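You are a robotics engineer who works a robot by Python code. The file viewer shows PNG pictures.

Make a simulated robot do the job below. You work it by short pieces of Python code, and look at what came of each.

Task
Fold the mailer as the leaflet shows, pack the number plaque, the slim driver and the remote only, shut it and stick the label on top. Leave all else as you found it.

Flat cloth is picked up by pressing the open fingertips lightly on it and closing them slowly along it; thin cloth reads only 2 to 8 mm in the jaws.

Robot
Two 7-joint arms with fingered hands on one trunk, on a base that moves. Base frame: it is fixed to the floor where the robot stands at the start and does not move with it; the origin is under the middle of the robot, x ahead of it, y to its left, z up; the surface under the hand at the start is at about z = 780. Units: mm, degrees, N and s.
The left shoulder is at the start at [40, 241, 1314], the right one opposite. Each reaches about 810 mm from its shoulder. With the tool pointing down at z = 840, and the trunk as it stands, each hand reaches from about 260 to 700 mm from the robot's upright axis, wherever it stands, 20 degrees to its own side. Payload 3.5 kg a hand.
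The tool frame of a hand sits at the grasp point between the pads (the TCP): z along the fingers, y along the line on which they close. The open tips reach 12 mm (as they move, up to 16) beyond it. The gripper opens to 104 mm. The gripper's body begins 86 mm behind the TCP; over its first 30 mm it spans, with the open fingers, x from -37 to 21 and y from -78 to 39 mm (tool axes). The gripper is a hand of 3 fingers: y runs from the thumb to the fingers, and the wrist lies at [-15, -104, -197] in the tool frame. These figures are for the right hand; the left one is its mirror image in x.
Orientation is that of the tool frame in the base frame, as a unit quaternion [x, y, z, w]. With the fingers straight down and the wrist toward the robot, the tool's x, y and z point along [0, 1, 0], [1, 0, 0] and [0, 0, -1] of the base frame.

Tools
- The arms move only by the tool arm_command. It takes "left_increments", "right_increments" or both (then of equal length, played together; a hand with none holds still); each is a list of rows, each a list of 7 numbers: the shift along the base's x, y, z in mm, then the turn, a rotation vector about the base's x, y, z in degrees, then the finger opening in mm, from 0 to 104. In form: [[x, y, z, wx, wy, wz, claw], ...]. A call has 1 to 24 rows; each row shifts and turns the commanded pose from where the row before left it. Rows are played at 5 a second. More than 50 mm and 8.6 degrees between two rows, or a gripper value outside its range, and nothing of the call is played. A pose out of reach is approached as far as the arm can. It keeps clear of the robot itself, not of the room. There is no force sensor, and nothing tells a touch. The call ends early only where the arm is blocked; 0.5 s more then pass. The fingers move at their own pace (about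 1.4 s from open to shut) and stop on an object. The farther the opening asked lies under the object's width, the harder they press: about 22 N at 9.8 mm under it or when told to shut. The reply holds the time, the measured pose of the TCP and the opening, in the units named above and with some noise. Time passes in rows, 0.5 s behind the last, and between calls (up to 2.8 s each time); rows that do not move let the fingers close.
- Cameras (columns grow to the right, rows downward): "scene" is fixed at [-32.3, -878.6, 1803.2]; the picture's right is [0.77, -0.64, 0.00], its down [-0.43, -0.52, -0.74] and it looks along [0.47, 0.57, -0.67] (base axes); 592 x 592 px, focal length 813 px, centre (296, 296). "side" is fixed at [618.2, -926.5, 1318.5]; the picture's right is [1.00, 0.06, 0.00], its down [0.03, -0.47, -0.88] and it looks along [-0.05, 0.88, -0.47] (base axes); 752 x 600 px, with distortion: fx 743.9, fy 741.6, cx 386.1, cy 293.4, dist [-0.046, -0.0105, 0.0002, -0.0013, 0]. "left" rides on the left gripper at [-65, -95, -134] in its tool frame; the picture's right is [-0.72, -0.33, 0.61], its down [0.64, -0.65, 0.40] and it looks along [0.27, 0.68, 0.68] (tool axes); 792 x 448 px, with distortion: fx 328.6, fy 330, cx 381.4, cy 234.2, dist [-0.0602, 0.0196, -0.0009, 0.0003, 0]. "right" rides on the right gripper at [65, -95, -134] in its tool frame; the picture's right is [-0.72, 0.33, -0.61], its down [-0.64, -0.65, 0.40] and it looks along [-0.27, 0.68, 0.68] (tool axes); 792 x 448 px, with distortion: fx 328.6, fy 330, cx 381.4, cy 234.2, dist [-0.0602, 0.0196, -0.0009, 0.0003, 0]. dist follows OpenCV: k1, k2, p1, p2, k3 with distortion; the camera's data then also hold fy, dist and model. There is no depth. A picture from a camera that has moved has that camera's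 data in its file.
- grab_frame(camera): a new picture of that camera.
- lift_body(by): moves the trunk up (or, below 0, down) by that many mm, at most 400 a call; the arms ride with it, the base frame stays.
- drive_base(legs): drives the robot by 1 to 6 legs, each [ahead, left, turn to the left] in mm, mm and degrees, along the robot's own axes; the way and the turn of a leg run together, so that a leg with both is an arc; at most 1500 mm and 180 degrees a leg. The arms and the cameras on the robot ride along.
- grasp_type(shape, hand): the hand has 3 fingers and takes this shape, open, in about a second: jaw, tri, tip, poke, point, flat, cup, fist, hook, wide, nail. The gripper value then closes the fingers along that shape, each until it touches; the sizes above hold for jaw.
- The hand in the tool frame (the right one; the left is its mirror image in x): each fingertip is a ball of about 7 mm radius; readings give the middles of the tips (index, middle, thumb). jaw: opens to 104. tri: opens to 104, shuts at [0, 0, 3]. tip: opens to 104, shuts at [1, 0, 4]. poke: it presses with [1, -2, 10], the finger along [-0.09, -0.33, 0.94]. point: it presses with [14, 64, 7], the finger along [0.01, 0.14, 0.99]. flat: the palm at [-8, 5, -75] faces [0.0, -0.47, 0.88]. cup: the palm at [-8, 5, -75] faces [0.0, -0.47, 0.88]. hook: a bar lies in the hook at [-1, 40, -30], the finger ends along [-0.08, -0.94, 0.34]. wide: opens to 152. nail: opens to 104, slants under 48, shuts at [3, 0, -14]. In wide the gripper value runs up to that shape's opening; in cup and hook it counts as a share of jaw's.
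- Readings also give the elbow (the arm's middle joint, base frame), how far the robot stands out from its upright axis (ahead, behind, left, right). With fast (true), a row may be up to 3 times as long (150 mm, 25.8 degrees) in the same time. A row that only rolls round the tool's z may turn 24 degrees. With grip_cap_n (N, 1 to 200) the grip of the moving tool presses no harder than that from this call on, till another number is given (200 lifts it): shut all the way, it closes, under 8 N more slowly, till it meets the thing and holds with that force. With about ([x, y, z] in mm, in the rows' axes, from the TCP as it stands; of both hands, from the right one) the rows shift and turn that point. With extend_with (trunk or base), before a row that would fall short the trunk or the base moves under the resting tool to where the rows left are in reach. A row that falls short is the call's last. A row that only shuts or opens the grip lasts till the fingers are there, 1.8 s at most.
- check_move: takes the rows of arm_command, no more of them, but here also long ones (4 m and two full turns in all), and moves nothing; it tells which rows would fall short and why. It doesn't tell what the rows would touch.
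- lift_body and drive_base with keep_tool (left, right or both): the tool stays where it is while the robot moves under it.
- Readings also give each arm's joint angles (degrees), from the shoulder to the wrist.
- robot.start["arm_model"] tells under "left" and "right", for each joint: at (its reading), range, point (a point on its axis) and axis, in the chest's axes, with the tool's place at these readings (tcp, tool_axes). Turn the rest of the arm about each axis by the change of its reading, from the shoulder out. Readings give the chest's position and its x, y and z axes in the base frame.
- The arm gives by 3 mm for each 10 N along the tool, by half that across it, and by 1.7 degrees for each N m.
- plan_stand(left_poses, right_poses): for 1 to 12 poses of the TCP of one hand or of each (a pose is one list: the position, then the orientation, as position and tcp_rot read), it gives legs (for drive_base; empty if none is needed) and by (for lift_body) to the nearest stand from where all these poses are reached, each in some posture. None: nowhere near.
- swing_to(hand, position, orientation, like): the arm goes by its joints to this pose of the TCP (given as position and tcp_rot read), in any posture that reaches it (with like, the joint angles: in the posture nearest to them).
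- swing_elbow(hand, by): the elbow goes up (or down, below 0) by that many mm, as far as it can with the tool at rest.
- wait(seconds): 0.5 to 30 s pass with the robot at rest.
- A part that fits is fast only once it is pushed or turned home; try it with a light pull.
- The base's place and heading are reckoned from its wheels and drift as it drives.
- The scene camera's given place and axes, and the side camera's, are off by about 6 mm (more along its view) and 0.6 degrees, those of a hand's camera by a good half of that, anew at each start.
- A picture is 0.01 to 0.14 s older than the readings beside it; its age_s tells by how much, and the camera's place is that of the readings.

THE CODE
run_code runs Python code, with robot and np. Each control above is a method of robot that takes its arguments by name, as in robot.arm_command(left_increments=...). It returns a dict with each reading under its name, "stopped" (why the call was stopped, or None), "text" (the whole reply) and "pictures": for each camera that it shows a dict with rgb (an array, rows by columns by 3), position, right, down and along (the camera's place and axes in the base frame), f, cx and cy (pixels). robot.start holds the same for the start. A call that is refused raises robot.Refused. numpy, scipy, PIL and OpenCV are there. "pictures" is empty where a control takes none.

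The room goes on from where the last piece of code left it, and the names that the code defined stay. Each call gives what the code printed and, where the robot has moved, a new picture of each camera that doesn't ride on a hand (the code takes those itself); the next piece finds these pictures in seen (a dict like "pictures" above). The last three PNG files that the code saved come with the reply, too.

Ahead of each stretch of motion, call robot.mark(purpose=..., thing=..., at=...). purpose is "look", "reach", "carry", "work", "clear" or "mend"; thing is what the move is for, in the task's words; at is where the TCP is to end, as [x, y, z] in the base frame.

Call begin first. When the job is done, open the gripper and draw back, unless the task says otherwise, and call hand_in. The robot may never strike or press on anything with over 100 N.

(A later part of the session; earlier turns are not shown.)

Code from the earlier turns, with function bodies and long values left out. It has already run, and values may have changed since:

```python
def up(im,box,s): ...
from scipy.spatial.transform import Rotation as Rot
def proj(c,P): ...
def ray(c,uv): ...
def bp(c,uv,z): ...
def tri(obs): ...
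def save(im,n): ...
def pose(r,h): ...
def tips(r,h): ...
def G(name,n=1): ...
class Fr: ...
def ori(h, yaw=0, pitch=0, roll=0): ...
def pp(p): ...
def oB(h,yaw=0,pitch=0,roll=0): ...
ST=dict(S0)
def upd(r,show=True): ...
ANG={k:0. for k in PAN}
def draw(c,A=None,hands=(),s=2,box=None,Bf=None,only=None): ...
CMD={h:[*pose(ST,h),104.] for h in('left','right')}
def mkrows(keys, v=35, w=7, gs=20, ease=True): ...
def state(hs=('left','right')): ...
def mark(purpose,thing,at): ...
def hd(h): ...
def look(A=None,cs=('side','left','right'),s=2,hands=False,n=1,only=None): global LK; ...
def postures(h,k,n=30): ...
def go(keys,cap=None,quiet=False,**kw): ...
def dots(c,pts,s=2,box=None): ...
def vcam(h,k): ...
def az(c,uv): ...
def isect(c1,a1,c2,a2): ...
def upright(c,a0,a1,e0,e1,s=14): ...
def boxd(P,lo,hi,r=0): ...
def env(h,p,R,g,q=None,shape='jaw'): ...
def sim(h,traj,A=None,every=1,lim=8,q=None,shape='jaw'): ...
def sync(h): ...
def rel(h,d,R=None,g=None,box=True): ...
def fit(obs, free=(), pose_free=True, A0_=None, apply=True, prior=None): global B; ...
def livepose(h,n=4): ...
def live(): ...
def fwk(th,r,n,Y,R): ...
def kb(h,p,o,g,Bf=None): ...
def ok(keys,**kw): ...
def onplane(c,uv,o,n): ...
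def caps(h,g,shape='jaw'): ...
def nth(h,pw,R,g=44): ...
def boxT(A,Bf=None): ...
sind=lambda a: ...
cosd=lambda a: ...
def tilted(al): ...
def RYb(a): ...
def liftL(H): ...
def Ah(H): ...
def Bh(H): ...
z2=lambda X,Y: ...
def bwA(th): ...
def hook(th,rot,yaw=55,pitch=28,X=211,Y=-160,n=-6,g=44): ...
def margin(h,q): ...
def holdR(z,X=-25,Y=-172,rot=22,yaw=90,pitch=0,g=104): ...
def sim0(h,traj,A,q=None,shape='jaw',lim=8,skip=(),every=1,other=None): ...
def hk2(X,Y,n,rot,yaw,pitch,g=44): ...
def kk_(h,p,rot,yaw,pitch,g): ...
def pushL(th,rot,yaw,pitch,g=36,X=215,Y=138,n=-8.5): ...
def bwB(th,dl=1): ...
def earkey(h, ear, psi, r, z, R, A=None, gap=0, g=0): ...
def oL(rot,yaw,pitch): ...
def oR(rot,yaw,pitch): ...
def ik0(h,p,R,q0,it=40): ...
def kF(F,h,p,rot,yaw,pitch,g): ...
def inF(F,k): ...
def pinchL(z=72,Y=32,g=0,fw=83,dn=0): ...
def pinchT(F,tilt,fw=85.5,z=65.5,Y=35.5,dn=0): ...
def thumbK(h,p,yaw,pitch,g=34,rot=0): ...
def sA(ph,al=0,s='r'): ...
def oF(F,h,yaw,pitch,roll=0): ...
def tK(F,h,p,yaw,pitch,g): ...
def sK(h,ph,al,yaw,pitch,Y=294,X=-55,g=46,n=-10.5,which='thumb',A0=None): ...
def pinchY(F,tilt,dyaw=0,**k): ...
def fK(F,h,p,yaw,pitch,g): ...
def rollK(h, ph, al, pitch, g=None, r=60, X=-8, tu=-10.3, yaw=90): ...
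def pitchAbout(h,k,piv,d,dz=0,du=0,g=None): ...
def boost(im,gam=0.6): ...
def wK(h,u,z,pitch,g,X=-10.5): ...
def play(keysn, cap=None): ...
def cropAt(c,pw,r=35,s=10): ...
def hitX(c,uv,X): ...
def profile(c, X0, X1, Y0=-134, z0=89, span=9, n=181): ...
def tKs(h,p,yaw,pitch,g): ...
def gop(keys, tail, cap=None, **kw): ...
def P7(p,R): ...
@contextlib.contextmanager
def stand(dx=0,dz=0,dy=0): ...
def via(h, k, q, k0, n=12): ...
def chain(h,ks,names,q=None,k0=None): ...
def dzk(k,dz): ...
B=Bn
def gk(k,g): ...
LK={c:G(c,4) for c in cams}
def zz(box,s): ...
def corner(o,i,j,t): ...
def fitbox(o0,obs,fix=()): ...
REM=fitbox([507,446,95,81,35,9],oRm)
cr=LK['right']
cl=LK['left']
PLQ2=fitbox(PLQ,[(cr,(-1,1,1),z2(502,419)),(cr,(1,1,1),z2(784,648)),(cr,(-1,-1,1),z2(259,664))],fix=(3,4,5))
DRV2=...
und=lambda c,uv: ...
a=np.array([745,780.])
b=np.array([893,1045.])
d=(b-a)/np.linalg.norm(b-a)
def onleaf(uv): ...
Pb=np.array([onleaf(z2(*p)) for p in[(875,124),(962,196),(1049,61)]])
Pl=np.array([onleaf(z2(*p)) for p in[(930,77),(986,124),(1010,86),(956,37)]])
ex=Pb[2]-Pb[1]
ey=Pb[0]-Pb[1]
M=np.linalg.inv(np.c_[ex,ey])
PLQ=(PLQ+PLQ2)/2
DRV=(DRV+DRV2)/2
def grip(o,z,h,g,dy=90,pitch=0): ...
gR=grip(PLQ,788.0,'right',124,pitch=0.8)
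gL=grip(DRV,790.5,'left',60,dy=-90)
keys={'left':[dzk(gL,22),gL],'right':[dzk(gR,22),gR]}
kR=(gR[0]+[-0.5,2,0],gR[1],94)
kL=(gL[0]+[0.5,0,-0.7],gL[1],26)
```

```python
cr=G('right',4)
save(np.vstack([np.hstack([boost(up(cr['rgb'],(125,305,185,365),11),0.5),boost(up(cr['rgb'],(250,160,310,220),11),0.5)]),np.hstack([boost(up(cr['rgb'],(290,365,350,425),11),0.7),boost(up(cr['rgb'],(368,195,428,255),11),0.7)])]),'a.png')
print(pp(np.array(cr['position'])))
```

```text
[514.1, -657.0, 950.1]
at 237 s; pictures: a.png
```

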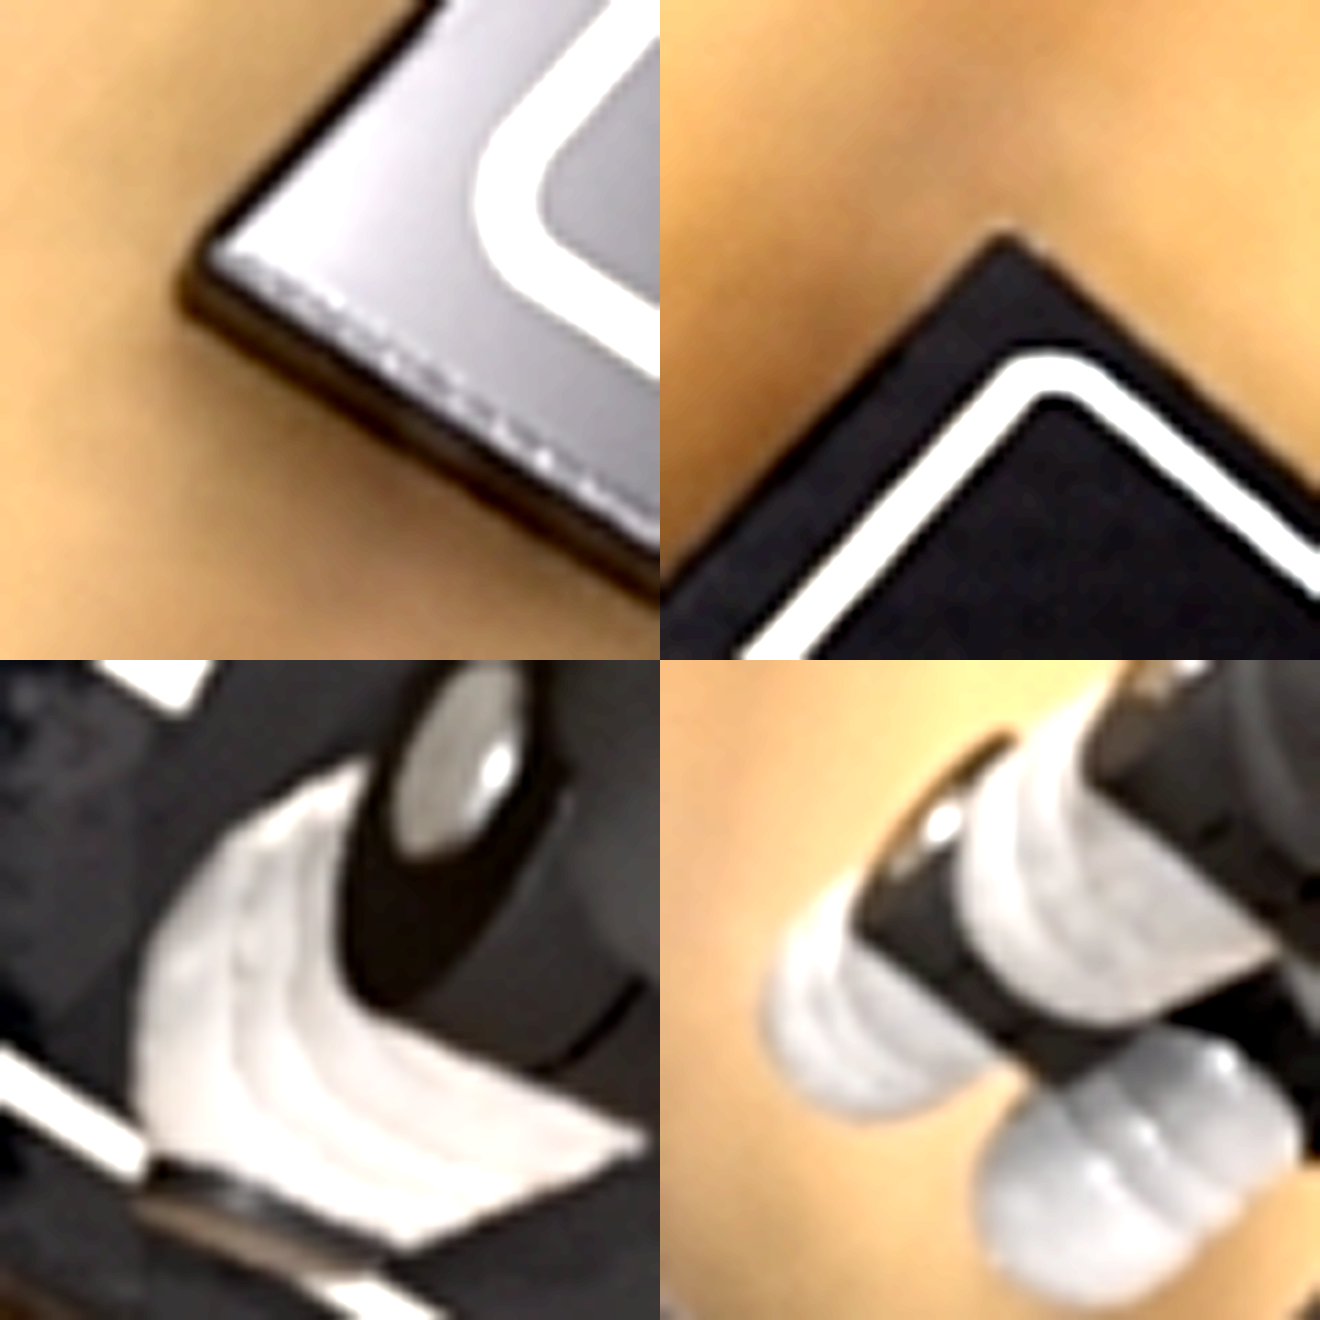

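```python
f1=zz((125,305),11); f2=zz((250-60,160),11)
n3=f1(196,252); t3=f2(1005,222)
for z in(785,788.5,792):
    a,b=bp(cr,n3,z),bp(cr,t3,z); print(z,pp(a),pp(b),round(np.linalg.norm(a-b),1))
def camAt(c,h,p,R):
    p0,R0=pose(ST,h); D=R@R0.T; c2=dict(c); c2['position']=p+D@(np.array(c['position'])-p0)
    for k in('right','down','along'): c2[k]=D@np.array(c[k])
    return c2
v1=camAt(cr,'right',np.array([601.4,-575.7,872.2]),Rot.from_quat([0.117,0.993,0,0.001]).as_matrix())
v2=camAt(cr,'right',np.array([597.7,-580.9,787.9]),Rot.from_rotvec(np.radians([0,.2,.2])).as_matrix()@gR[1])
print(tri([(v1,z2(502,419)),(v2,z2(618,287))]))
for z in(785,788.5,792):
    print(z,round(np.linalg.norm(bp(v2,z2(618,287),z)-bp(v2,z2(331,563),z)),1),round(np.linalg.norm(bp(v1,z2(502,419),z)-bp(v1,z2(259,664),z)),1),round(np.linalg.norm(bp(v1,z2(502,419),z)-bp(v1,z2(784,648),z)),1))
a=bp(v2,z2(331,563),788.5); print([ (h,pp((proj(v2,a-[0,0,h])+.5)*2-.5)) for h in(6,8,10)])
a=bp(cr,n3,788.5); print([ (h,pp((proj(cr,a-[0,0,h])-[125,305]+.5)*11-.5)) for h in(6,8,10)])
```

```text
785 [511.0, -620.3, 785.0] [535.7, -511.1, 785.0] 111.9
788.5 [511.1, -621.0, 788.5] [535.2, -514.2, 788.5] 109.6
792 [511.2, -621.8, 792.0] [534.8, -517.3, 792.0] 107.2
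(array([ 538.83845922, -505.53404401,  785.6187957 ]), [array([0.4, 0.3]), array([-0.5, -0.4])])
785 111.4 110.3 150.9
788.5 108.5 108.5 148.6
792 105.6 106.8 146.2
[(6, [326.0, 573.1]), (8, [324.5, 576.3]), (10, [322.9, 579.5])]
[(6, [179.4, 286.2]), (8, [174.1, 297.2]), (10, [168.9, 307.9])]
at 237 s; pictures: none, as the robot has not moved
```

```python
PLQ[:3]=[596.6,-584.1,-12.8]
Rg=ori('right',PLQ[2]+90,2.6,0); pc=np.array([PLQ[0],PLQ[1],0])-(Rg@np.array([-1.2,-2.0,0]))*[1,1,0]
def rK(z,g): return (pc+[0,0,z],Rg,g)
def boxK(h,X,Y,z,g,off=(0,0),pitch=0,yaw=None):
    R=oB(h,(90 if h=='right' else -90) if yaw is None else yaw,pitch,0); return (B.w([X,Y,z])-(R@np.array([off[0],off[1],0]))*[1,1,0],R,g)
Lk=[(np.array([655,225,870.]),ori('left',-32,0,0),26),(np.array([580,110,905.]),ori('left',-68,0,0),26),boxK('left',0,72,120,26,off=(1.2,-4.3))]
Rk=[rK(817,122),rK(798,122),rK(785,120)]
keys={'left':Lk,'right':Rk}
rows,traj=mkrows(keys,v=[26,36,36],w=7,gs=12); sim0('left',traj['left'],ANG,every=3,lim=25)
if ok(keys,v=[26,36,36],w=7,gs=12):
    mark('mend','number plaque',Rk[-1][0])
    go(keys,v=[26,36,36],w=7,gs=12)
    print(pp(pose(ST,'right')[0]),pp(tips(ST,'right')),ST['right_fingertips'])
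    play({'right':[(rK(784.5,110),2),(rK(783,100),3)]})
    print(pp(pose(ST,'right')[0]),pp(tips(ST,'right')),ST['right_fingertips'])
    look(ANG,cs=('left','right'))
```

```text
1 [84, 410, 55] [52, 45, -28, 67, 67, -64, -27] 0 elb [307, 279, 1014] {} {} 
4 [49, 381, 101] [51, 50, -26, 79, 75, -72, -31] 0 elb [291, 298, 1025] {} {} 
7 [0, 315, 122] [50, 51, -27, 91, 84, -81, -40] 0 elb [286, 301, 1024] {} {} 
10 [-8, 233, 125] [55, 42, -33, 92, 84, -86, -44] 0 elb [321, 266, 1014] {} {} 
13 [-5, 130, 123] [61, 29, -41, 88, 81, -87, -45] 0 elb [365, 205, 1008] {} {'pl:middle': 24.6, 'il:middle': 24.6} 
15 [-1, 68, 120] [64, 20, -45, 83, 78, -86, -45] 0 elb [387, 160, 1010] {} {} 
t 240.3 15 rows
left: box [-1.1, 67.4, 121.7] err [0.1, -0.3, 1.7] rot [-0.1, 0.1, -0.1] g 33.3 q [64, 20, -44, 83, 78, -87, -45] tips [[-7.1, 45.6, 118.3], [9.3, 44.9, 117.5], [-2.0, 96.9, 118.6]]
right: box [17.2, -413.2, 6.6] err [-0.4, -1.4, 1.6] rot [-0.2, -0.3, -0.2] g 121.8 q [54, 41, -20, 44, 83, -90, -95] tips [[25.2, -347.6, 11.7], [41.9, -350.4, 10.2], [3.2, -480.1, 6.8]]
[595.5, -583.3, 786.6] [[604.4, -517.8, 791.7], [621.2, -520.9, 790.2], [580.5, -649.9, 786.8]] [[6.0, 66.0, -2.3], [-11.0, 66.7, -0.7], [-0.4, -68.2, -3.1]]
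t 241.8
left: box [-2.5, 68.3, 122.3] err [-1.3, 0.6, 2.3] rot [-0.2, 0.0, -0.1] g 33.3 q [64, 20, -44, 83, 78, -87, -45] tips [[-8.5, 46.5, 118.9], [7.9, 45.8, 118.2], [-3.4, 97.8, 119.2]]
right: box [16.2, -416.8, 7.9] err [-1.4, -4.9, 4.9] rot [-1.1, -0.2, -0.2] g 110.7 q [54, 42, -20, 45, 82, -90, -94] tips [[23.1, -359.0, 7.6], [39.3, -361.2, 7.4], [2.6, -476.6, 5.6]]
[594.5, -586.8, 787.9] [[602.2, -529.1, 787.6], [618.4, -531.6, 787.4], [580.0, -646.4, 785.6]] [[5.5, 57.9, 1.8], [-10.9, 59.1, 2.2], [0.7, -61.4, 0.6]]
at 242 s; pictures: scene, side, a.png, b.png
```

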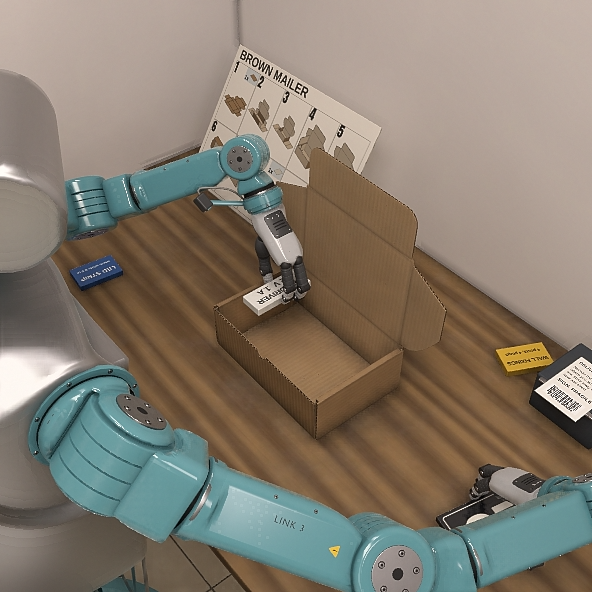

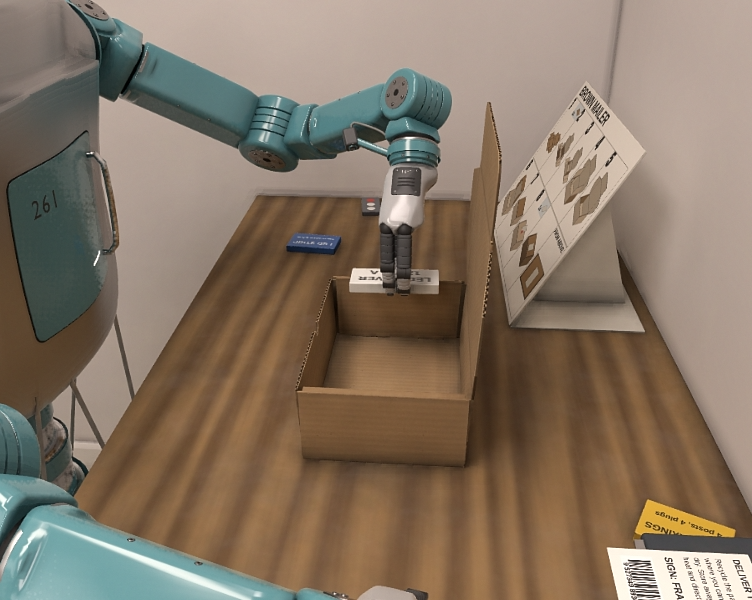

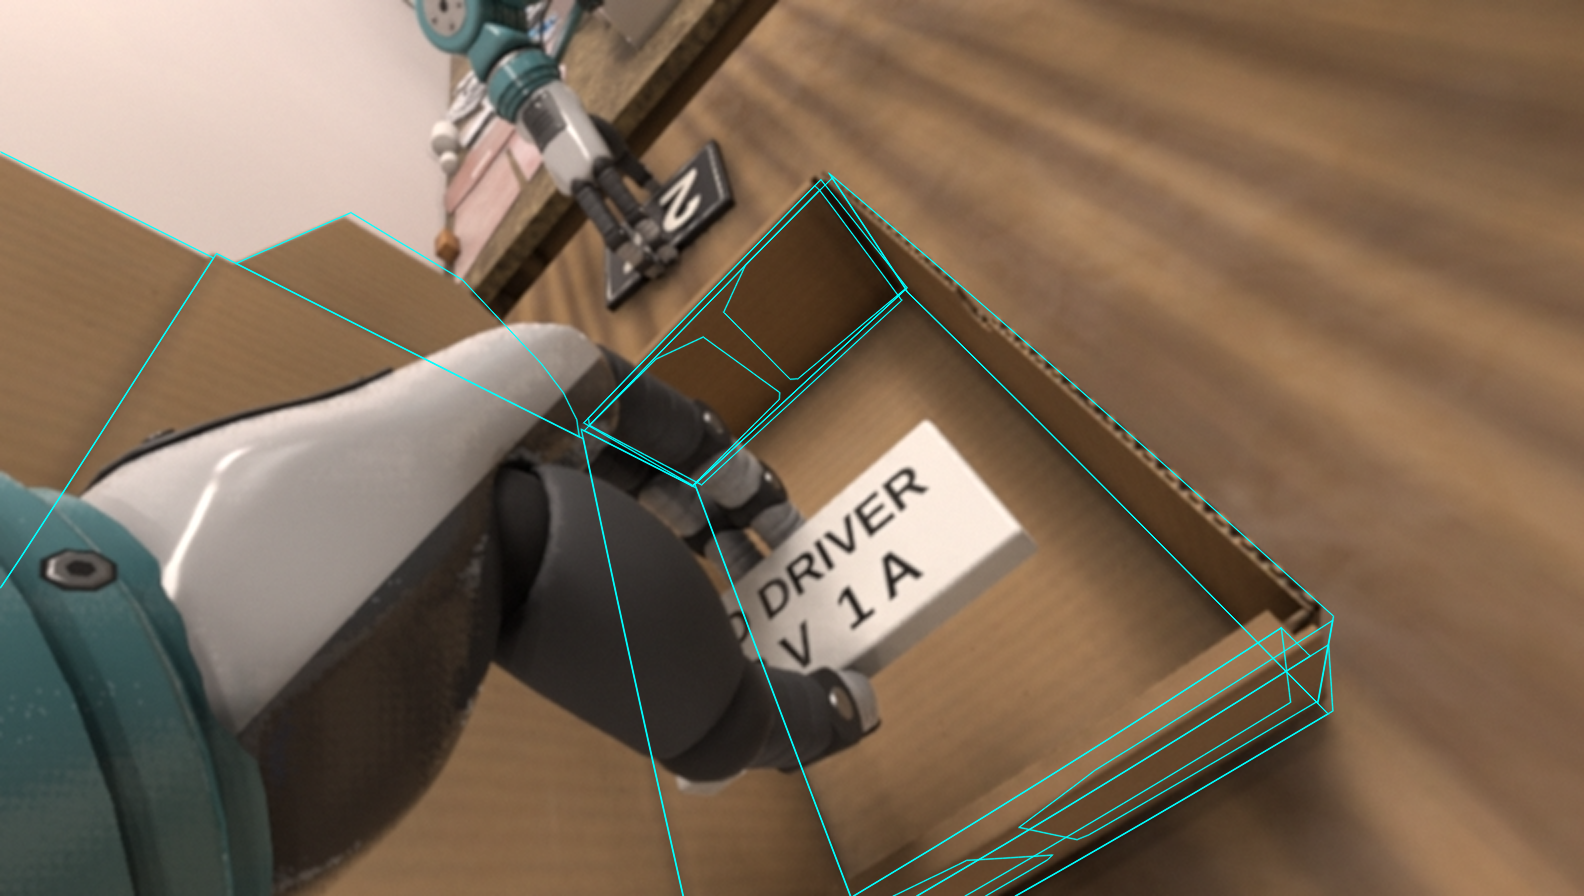

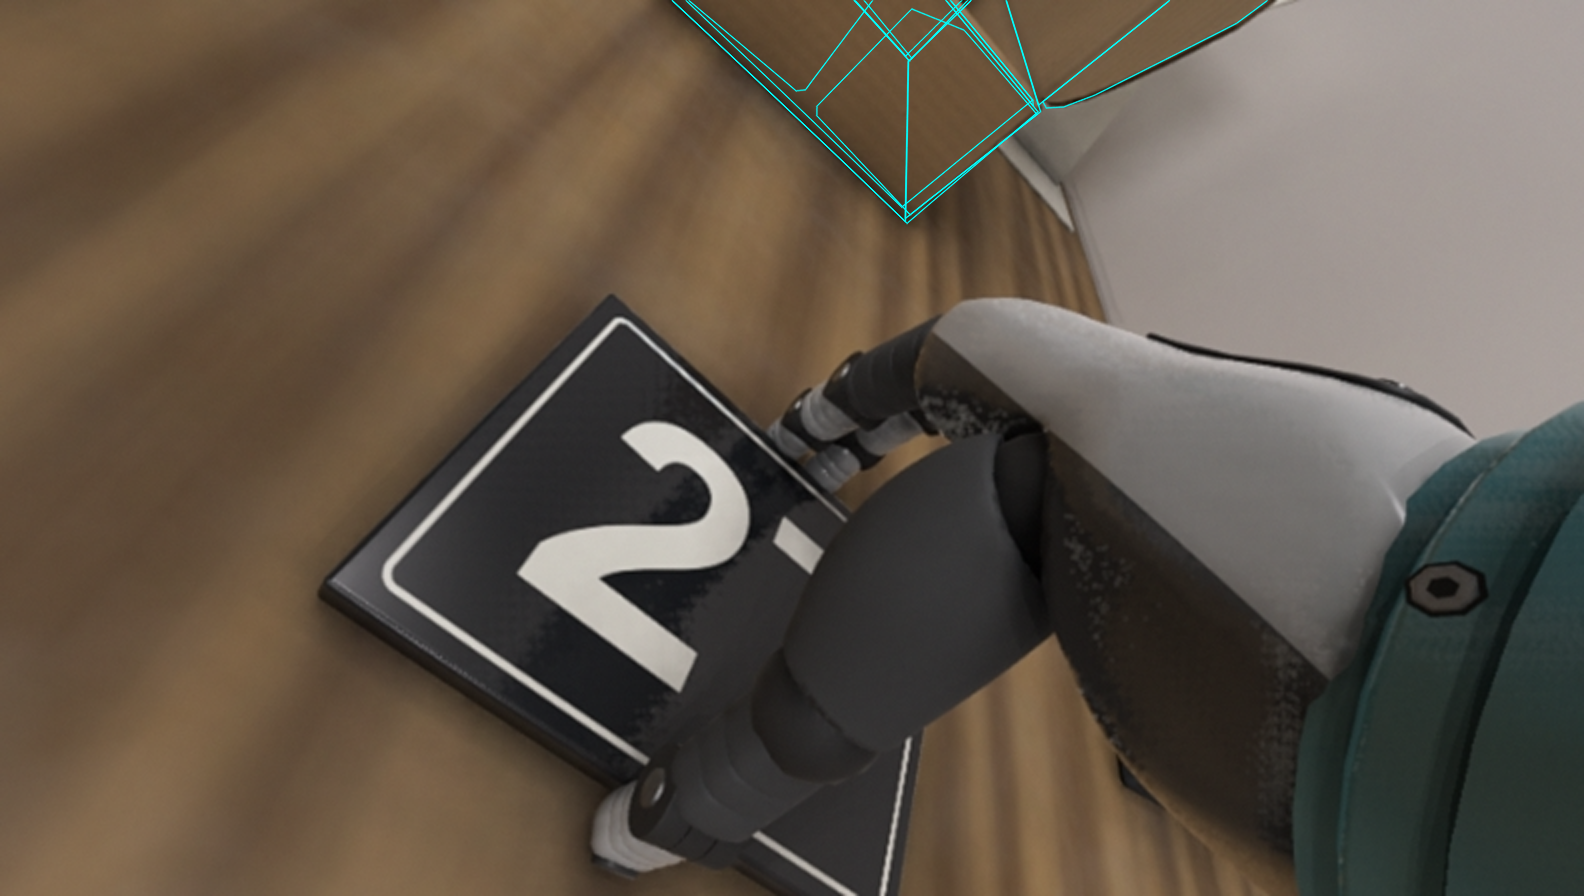

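```python
Lk=[boxK('left',2,73,60,26,off=(1.2,-4.3)),boxK('left',2,73,22,26,off=(1.2,-4.3)),boxK('left',2,73,11.5,26,off=(1.2,-4.3))]
Rk=[rK(791,100),rK(800,100),rK(808,100)]
mark('carry','slim driver',Lk[-1][0])
go({'left':Lk,'right':Rk},v=[20,14,6])
print(pp(pose(ST,'right')[0]),pp(tips(ST,'right')),ST['right_fingertips'])
look(ANG,cs=('left','right'))
```

```text
t 244.1 9 rows
left: box [0.0, 70.4, 14.3] err [-0.7, 1.7, 2.8] rot [-0.2, 0.0, -0.1] g 33.4 q [56, 18, -46, 74, 74, -77, -57] tips [[-5.9, 49.5, 10.3], [10.5, 47.8, 10.2], [-0.8, 99.9, 11.2]]
right: box [16.2, -413.4, 28.6] err [-1.4, -1.5, 0.6] rot [0.0, -0.2, -0.1] g 97.5 q [54, 43, -19, 48, 83, -92, -91] tips [[21.9, -358.4, 26.5], [39.1, -360.3, 28.2], [4.4, -469.7, 23.8]]
[594.5, -583.4, 808.6] [[601.0, -528.5, 806.5], [618.1, -530.7, 808.2], [581.9, -639.5, 803.8]] [[5.9, 54.8, 4.6], [-11.3, 56.6, 3.1], [-0.2, -57.7, 2.1]]
at 244 s; pictures: scene, side, a.png, b.png
```

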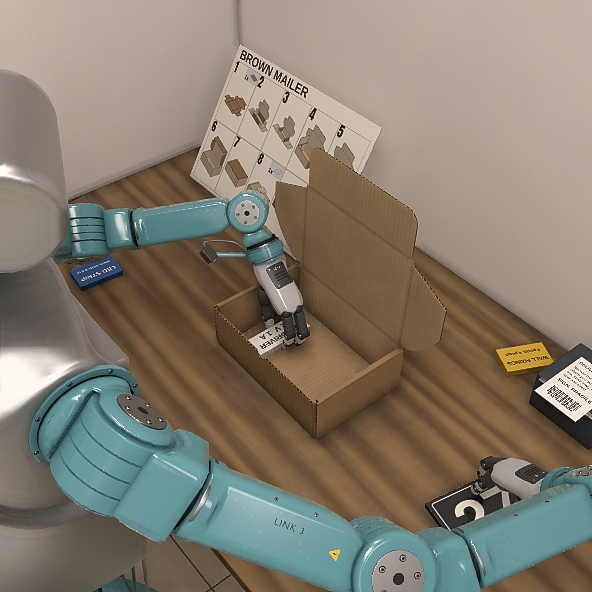

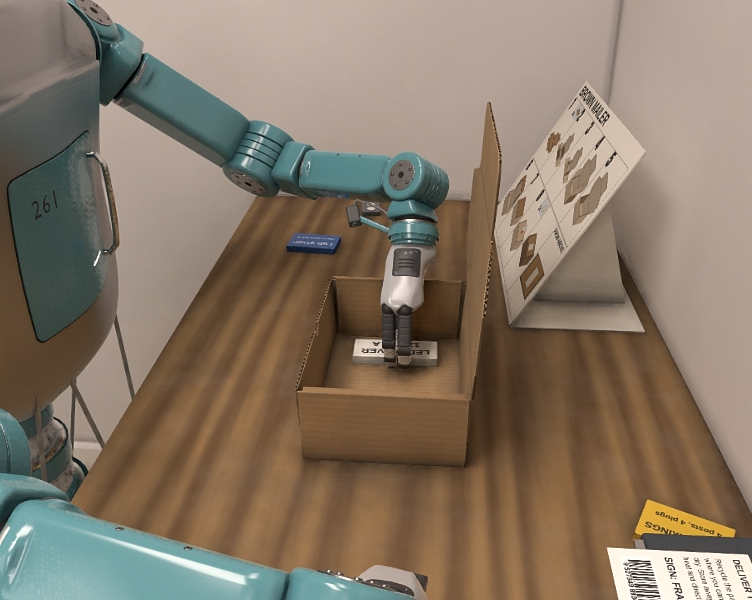

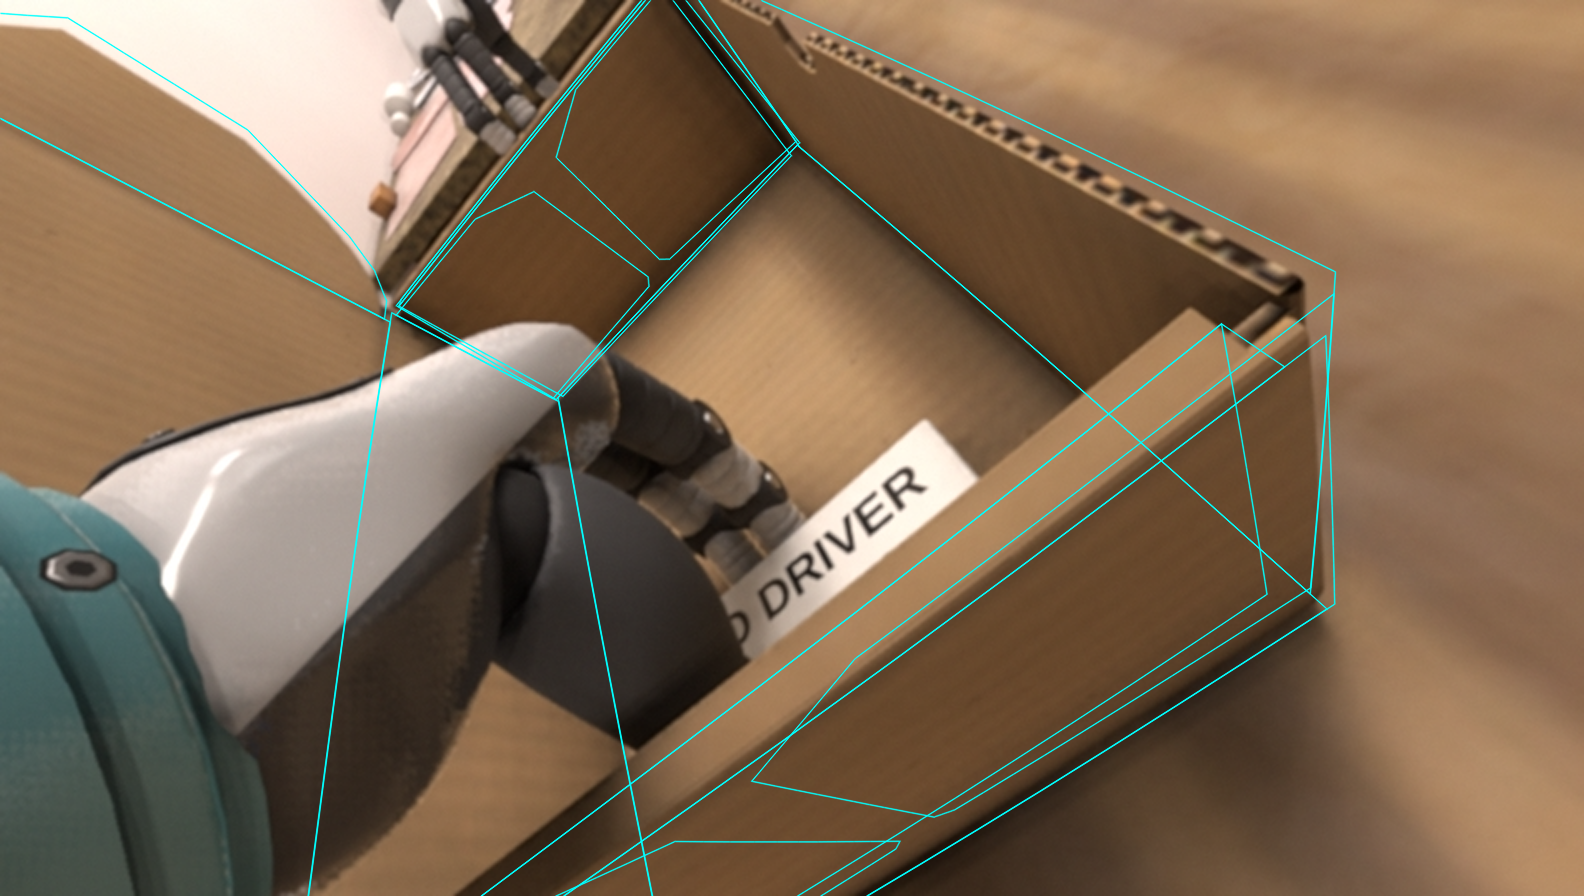

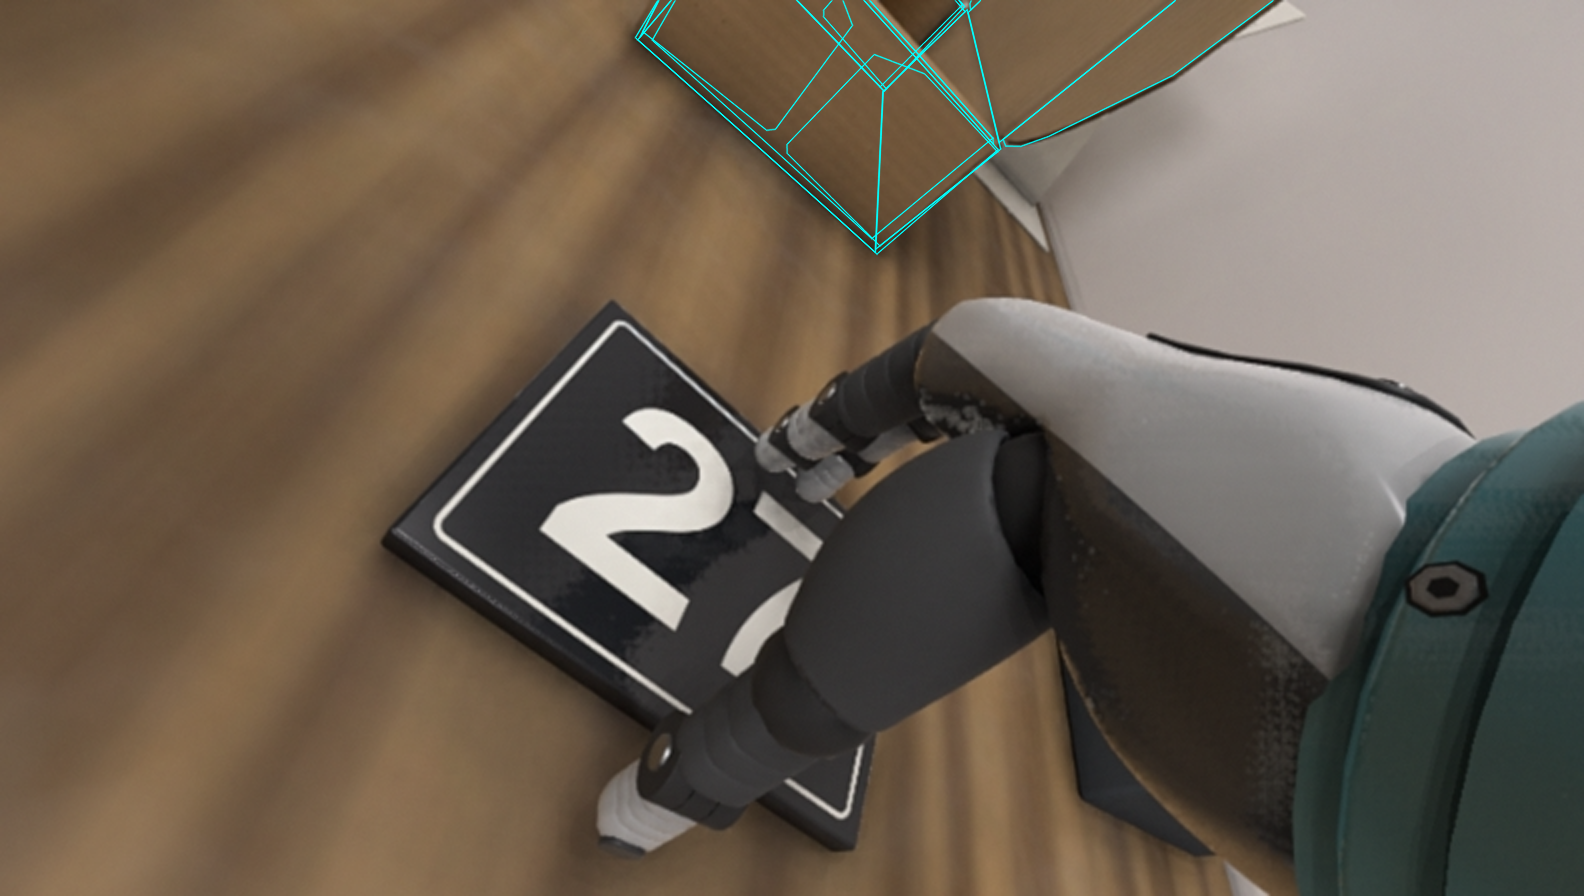

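```python
cr=LK['right']
o=[(cr,(-1,1,1),z2(612,300)),(cr,(-1,-1,1),z2(387,528)),(cr,(-1,-1,0),z2(382,543)),(cr,(1,-1,0),z2(852,852)),(cr,(1,-1,1),z2(860,840))]
PLQ3=fitbox(PLQ,o,fix=(3,4))
fitbox(PLQ,o,fix=())
im=up(cr['rgb'],(170,130,460,440),4); save(im,'a.png')
print(REM)
```

```text
[600.6, -559.4, -11.8, 150.5, 109.1, 9.6] res [1.3, 2.7, 0.6, 8.9, 3.0]
[603.7, -556.8, -11.6, 157.0, 112.9, 4.7] res [1.8, 2.0, 1.8, 1.4, 5.2]
[507.70566211 449.61739596  95.36863201  80.70389042  35.06252236
   6.46958246]
at 244 s; pictures: a.png
```

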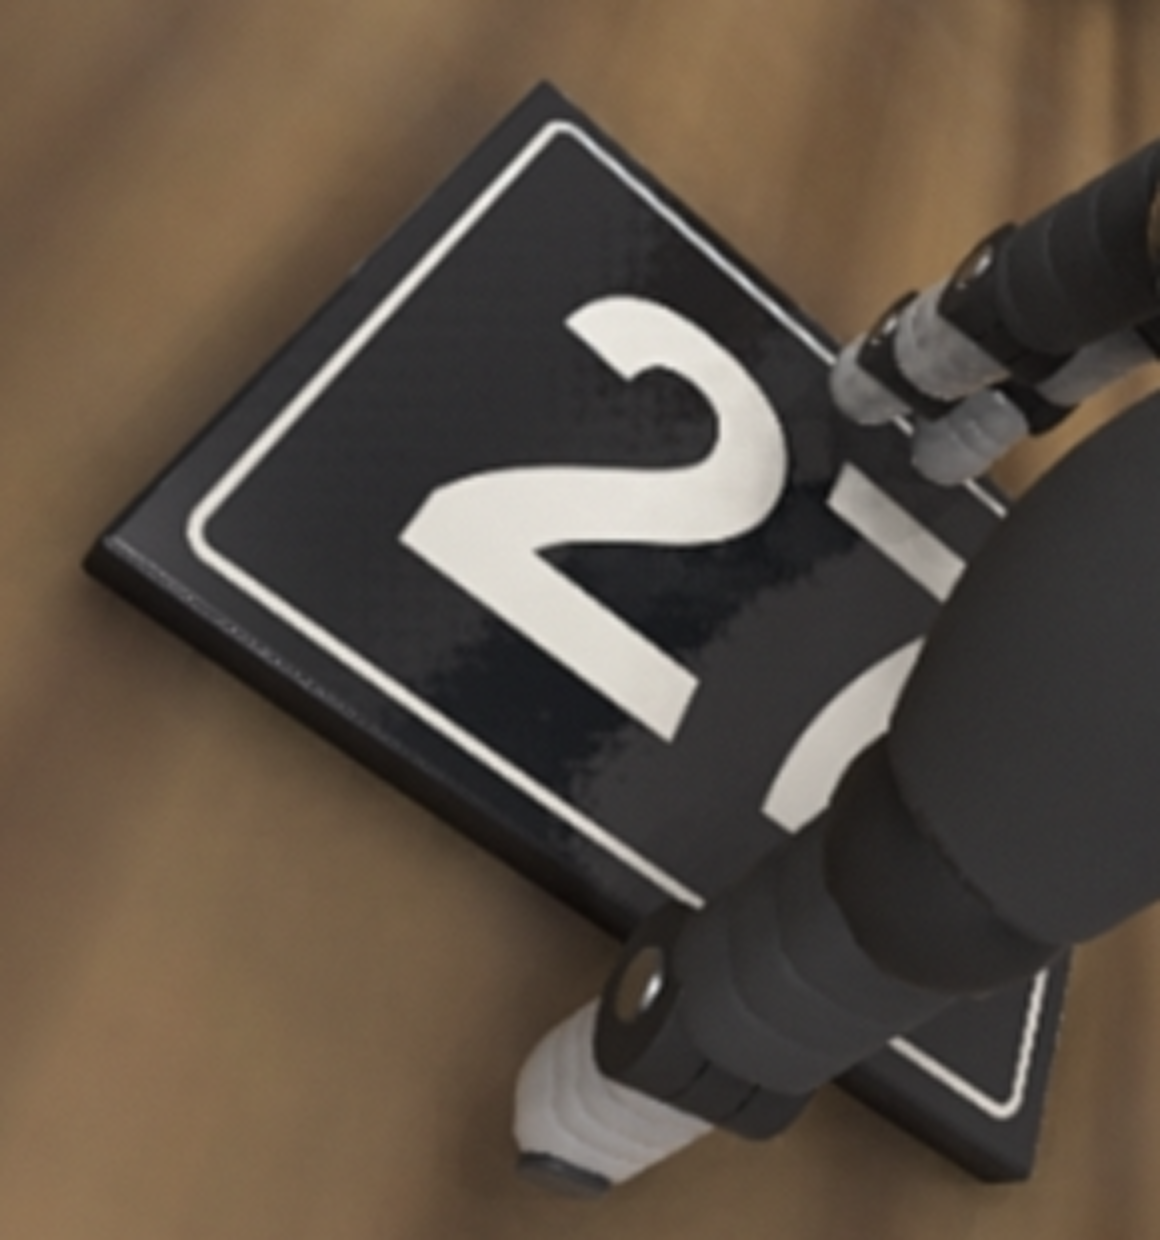

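```python
import inspect
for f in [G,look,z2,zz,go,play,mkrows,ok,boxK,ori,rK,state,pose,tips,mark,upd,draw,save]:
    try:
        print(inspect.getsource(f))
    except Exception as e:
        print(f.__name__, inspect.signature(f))
print(CMD)
```

```text
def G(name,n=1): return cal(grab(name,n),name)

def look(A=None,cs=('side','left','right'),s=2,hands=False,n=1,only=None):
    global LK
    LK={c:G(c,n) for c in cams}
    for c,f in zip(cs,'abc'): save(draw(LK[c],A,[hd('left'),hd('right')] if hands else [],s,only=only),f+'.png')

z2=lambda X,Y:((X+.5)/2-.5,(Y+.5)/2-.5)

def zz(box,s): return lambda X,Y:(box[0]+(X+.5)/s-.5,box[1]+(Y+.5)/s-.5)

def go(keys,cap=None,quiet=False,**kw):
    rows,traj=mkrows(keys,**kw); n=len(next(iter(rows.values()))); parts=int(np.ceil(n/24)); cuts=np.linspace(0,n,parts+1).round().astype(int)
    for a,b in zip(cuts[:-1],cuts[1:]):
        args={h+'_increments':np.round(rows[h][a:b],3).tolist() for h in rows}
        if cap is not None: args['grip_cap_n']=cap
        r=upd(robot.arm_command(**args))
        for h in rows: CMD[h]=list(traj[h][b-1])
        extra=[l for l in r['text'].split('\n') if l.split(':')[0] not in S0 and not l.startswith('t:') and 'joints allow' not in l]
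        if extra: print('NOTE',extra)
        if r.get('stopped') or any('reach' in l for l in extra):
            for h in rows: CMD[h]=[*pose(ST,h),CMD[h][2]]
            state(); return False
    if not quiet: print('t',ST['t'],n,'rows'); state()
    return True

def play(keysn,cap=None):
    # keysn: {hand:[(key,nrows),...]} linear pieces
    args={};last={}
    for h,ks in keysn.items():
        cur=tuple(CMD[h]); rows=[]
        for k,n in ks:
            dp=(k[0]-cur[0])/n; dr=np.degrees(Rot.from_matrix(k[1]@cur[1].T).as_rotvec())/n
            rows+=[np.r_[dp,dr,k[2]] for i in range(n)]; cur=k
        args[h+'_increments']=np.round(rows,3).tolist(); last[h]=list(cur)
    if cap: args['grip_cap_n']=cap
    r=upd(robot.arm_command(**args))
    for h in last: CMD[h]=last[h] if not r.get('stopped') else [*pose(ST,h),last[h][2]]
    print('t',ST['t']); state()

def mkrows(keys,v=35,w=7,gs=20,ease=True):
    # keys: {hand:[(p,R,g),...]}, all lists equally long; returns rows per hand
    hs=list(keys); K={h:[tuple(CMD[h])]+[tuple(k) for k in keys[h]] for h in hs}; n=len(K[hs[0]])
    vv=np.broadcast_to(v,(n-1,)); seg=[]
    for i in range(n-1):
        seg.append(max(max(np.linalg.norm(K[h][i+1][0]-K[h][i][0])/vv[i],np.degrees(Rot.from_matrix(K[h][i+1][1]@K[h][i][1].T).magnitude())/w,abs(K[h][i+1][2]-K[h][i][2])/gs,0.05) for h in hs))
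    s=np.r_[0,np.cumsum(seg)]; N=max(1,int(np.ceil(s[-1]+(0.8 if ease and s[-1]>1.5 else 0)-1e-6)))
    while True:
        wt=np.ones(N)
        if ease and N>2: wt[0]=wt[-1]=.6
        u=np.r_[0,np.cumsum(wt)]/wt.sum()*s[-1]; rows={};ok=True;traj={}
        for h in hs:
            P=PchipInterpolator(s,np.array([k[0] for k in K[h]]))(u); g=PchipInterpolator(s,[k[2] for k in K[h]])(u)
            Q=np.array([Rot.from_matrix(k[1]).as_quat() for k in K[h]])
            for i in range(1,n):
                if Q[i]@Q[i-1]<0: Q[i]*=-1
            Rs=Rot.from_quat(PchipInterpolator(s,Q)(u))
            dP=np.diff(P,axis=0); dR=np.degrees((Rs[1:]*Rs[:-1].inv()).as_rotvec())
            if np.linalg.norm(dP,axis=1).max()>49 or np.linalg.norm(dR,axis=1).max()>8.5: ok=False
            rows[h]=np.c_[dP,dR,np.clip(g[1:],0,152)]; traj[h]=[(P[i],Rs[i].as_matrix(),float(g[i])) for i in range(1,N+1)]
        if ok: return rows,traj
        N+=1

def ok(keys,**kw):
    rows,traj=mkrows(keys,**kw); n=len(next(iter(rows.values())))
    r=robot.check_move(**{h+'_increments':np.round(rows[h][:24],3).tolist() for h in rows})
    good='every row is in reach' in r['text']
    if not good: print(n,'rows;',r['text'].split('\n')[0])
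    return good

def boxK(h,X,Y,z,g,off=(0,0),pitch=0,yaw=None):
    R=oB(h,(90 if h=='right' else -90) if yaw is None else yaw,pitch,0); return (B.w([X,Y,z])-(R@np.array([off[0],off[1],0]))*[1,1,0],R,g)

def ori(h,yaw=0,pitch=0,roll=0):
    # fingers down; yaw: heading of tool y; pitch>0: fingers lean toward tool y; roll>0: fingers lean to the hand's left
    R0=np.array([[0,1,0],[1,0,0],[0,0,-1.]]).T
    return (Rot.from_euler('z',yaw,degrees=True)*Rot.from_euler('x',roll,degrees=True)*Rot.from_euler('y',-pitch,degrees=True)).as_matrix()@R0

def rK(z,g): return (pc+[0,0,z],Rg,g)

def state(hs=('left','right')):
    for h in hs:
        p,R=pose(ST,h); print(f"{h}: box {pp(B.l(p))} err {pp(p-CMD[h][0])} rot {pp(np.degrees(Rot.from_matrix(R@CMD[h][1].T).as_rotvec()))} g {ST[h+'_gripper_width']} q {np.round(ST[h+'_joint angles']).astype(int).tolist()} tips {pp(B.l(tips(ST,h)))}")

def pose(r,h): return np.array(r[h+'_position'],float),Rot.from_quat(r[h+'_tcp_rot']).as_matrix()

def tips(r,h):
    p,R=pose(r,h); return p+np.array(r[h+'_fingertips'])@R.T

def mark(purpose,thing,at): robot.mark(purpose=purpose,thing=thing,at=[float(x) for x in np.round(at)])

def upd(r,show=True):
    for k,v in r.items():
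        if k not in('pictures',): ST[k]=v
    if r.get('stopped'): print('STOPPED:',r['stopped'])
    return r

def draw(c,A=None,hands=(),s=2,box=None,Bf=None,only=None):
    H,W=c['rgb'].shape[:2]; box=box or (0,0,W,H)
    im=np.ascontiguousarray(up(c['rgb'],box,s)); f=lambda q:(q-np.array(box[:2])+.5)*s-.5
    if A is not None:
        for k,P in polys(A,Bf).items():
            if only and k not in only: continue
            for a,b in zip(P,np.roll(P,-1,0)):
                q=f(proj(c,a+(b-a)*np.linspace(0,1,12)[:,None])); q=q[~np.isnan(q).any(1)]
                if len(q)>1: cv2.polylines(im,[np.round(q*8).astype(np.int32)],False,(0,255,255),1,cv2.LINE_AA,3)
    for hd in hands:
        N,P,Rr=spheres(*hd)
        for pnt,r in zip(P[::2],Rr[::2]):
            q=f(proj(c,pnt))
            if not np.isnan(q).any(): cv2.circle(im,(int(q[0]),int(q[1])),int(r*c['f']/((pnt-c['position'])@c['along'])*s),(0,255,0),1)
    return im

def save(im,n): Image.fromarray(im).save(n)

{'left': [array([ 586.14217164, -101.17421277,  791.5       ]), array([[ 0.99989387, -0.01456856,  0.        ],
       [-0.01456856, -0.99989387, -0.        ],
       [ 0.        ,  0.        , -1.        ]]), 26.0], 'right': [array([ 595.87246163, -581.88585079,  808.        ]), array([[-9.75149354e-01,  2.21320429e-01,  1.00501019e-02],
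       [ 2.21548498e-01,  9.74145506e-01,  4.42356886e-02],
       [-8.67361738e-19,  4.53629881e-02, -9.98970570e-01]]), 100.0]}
at 244 s; pictures: none, as the robot has not moved
```

```python
look(None,('side','scene','right'),n=3)
print(PLQ3, pc, Rg)
state()
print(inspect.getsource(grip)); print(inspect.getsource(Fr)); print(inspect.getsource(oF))
```

```text
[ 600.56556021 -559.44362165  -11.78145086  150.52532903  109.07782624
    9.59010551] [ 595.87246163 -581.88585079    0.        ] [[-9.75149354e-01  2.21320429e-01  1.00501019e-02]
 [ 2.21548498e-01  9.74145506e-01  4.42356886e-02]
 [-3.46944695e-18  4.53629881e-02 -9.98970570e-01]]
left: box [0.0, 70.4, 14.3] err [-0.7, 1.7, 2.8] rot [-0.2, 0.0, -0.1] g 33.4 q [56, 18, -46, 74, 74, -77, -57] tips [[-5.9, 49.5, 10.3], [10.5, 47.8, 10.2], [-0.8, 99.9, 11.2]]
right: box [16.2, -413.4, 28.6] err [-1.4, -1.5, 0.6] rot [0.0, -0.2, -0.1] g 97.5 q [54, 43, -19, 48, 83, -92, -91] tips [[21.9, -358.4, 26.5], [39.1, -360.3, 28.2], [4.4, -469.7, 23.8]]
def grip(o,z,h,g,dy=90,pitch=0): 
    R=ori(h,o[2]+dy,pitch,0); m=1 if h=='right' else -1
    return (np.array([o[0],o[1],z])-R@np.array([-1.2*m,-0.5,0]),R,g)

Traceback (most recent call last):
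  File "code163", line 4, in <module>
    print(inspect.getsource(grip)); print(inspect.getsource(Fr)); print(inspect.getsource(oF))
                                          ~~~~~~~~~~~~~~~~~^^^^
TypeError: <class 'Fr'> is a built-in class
at 244 s; pictures: a.png, b.png, c.png
```

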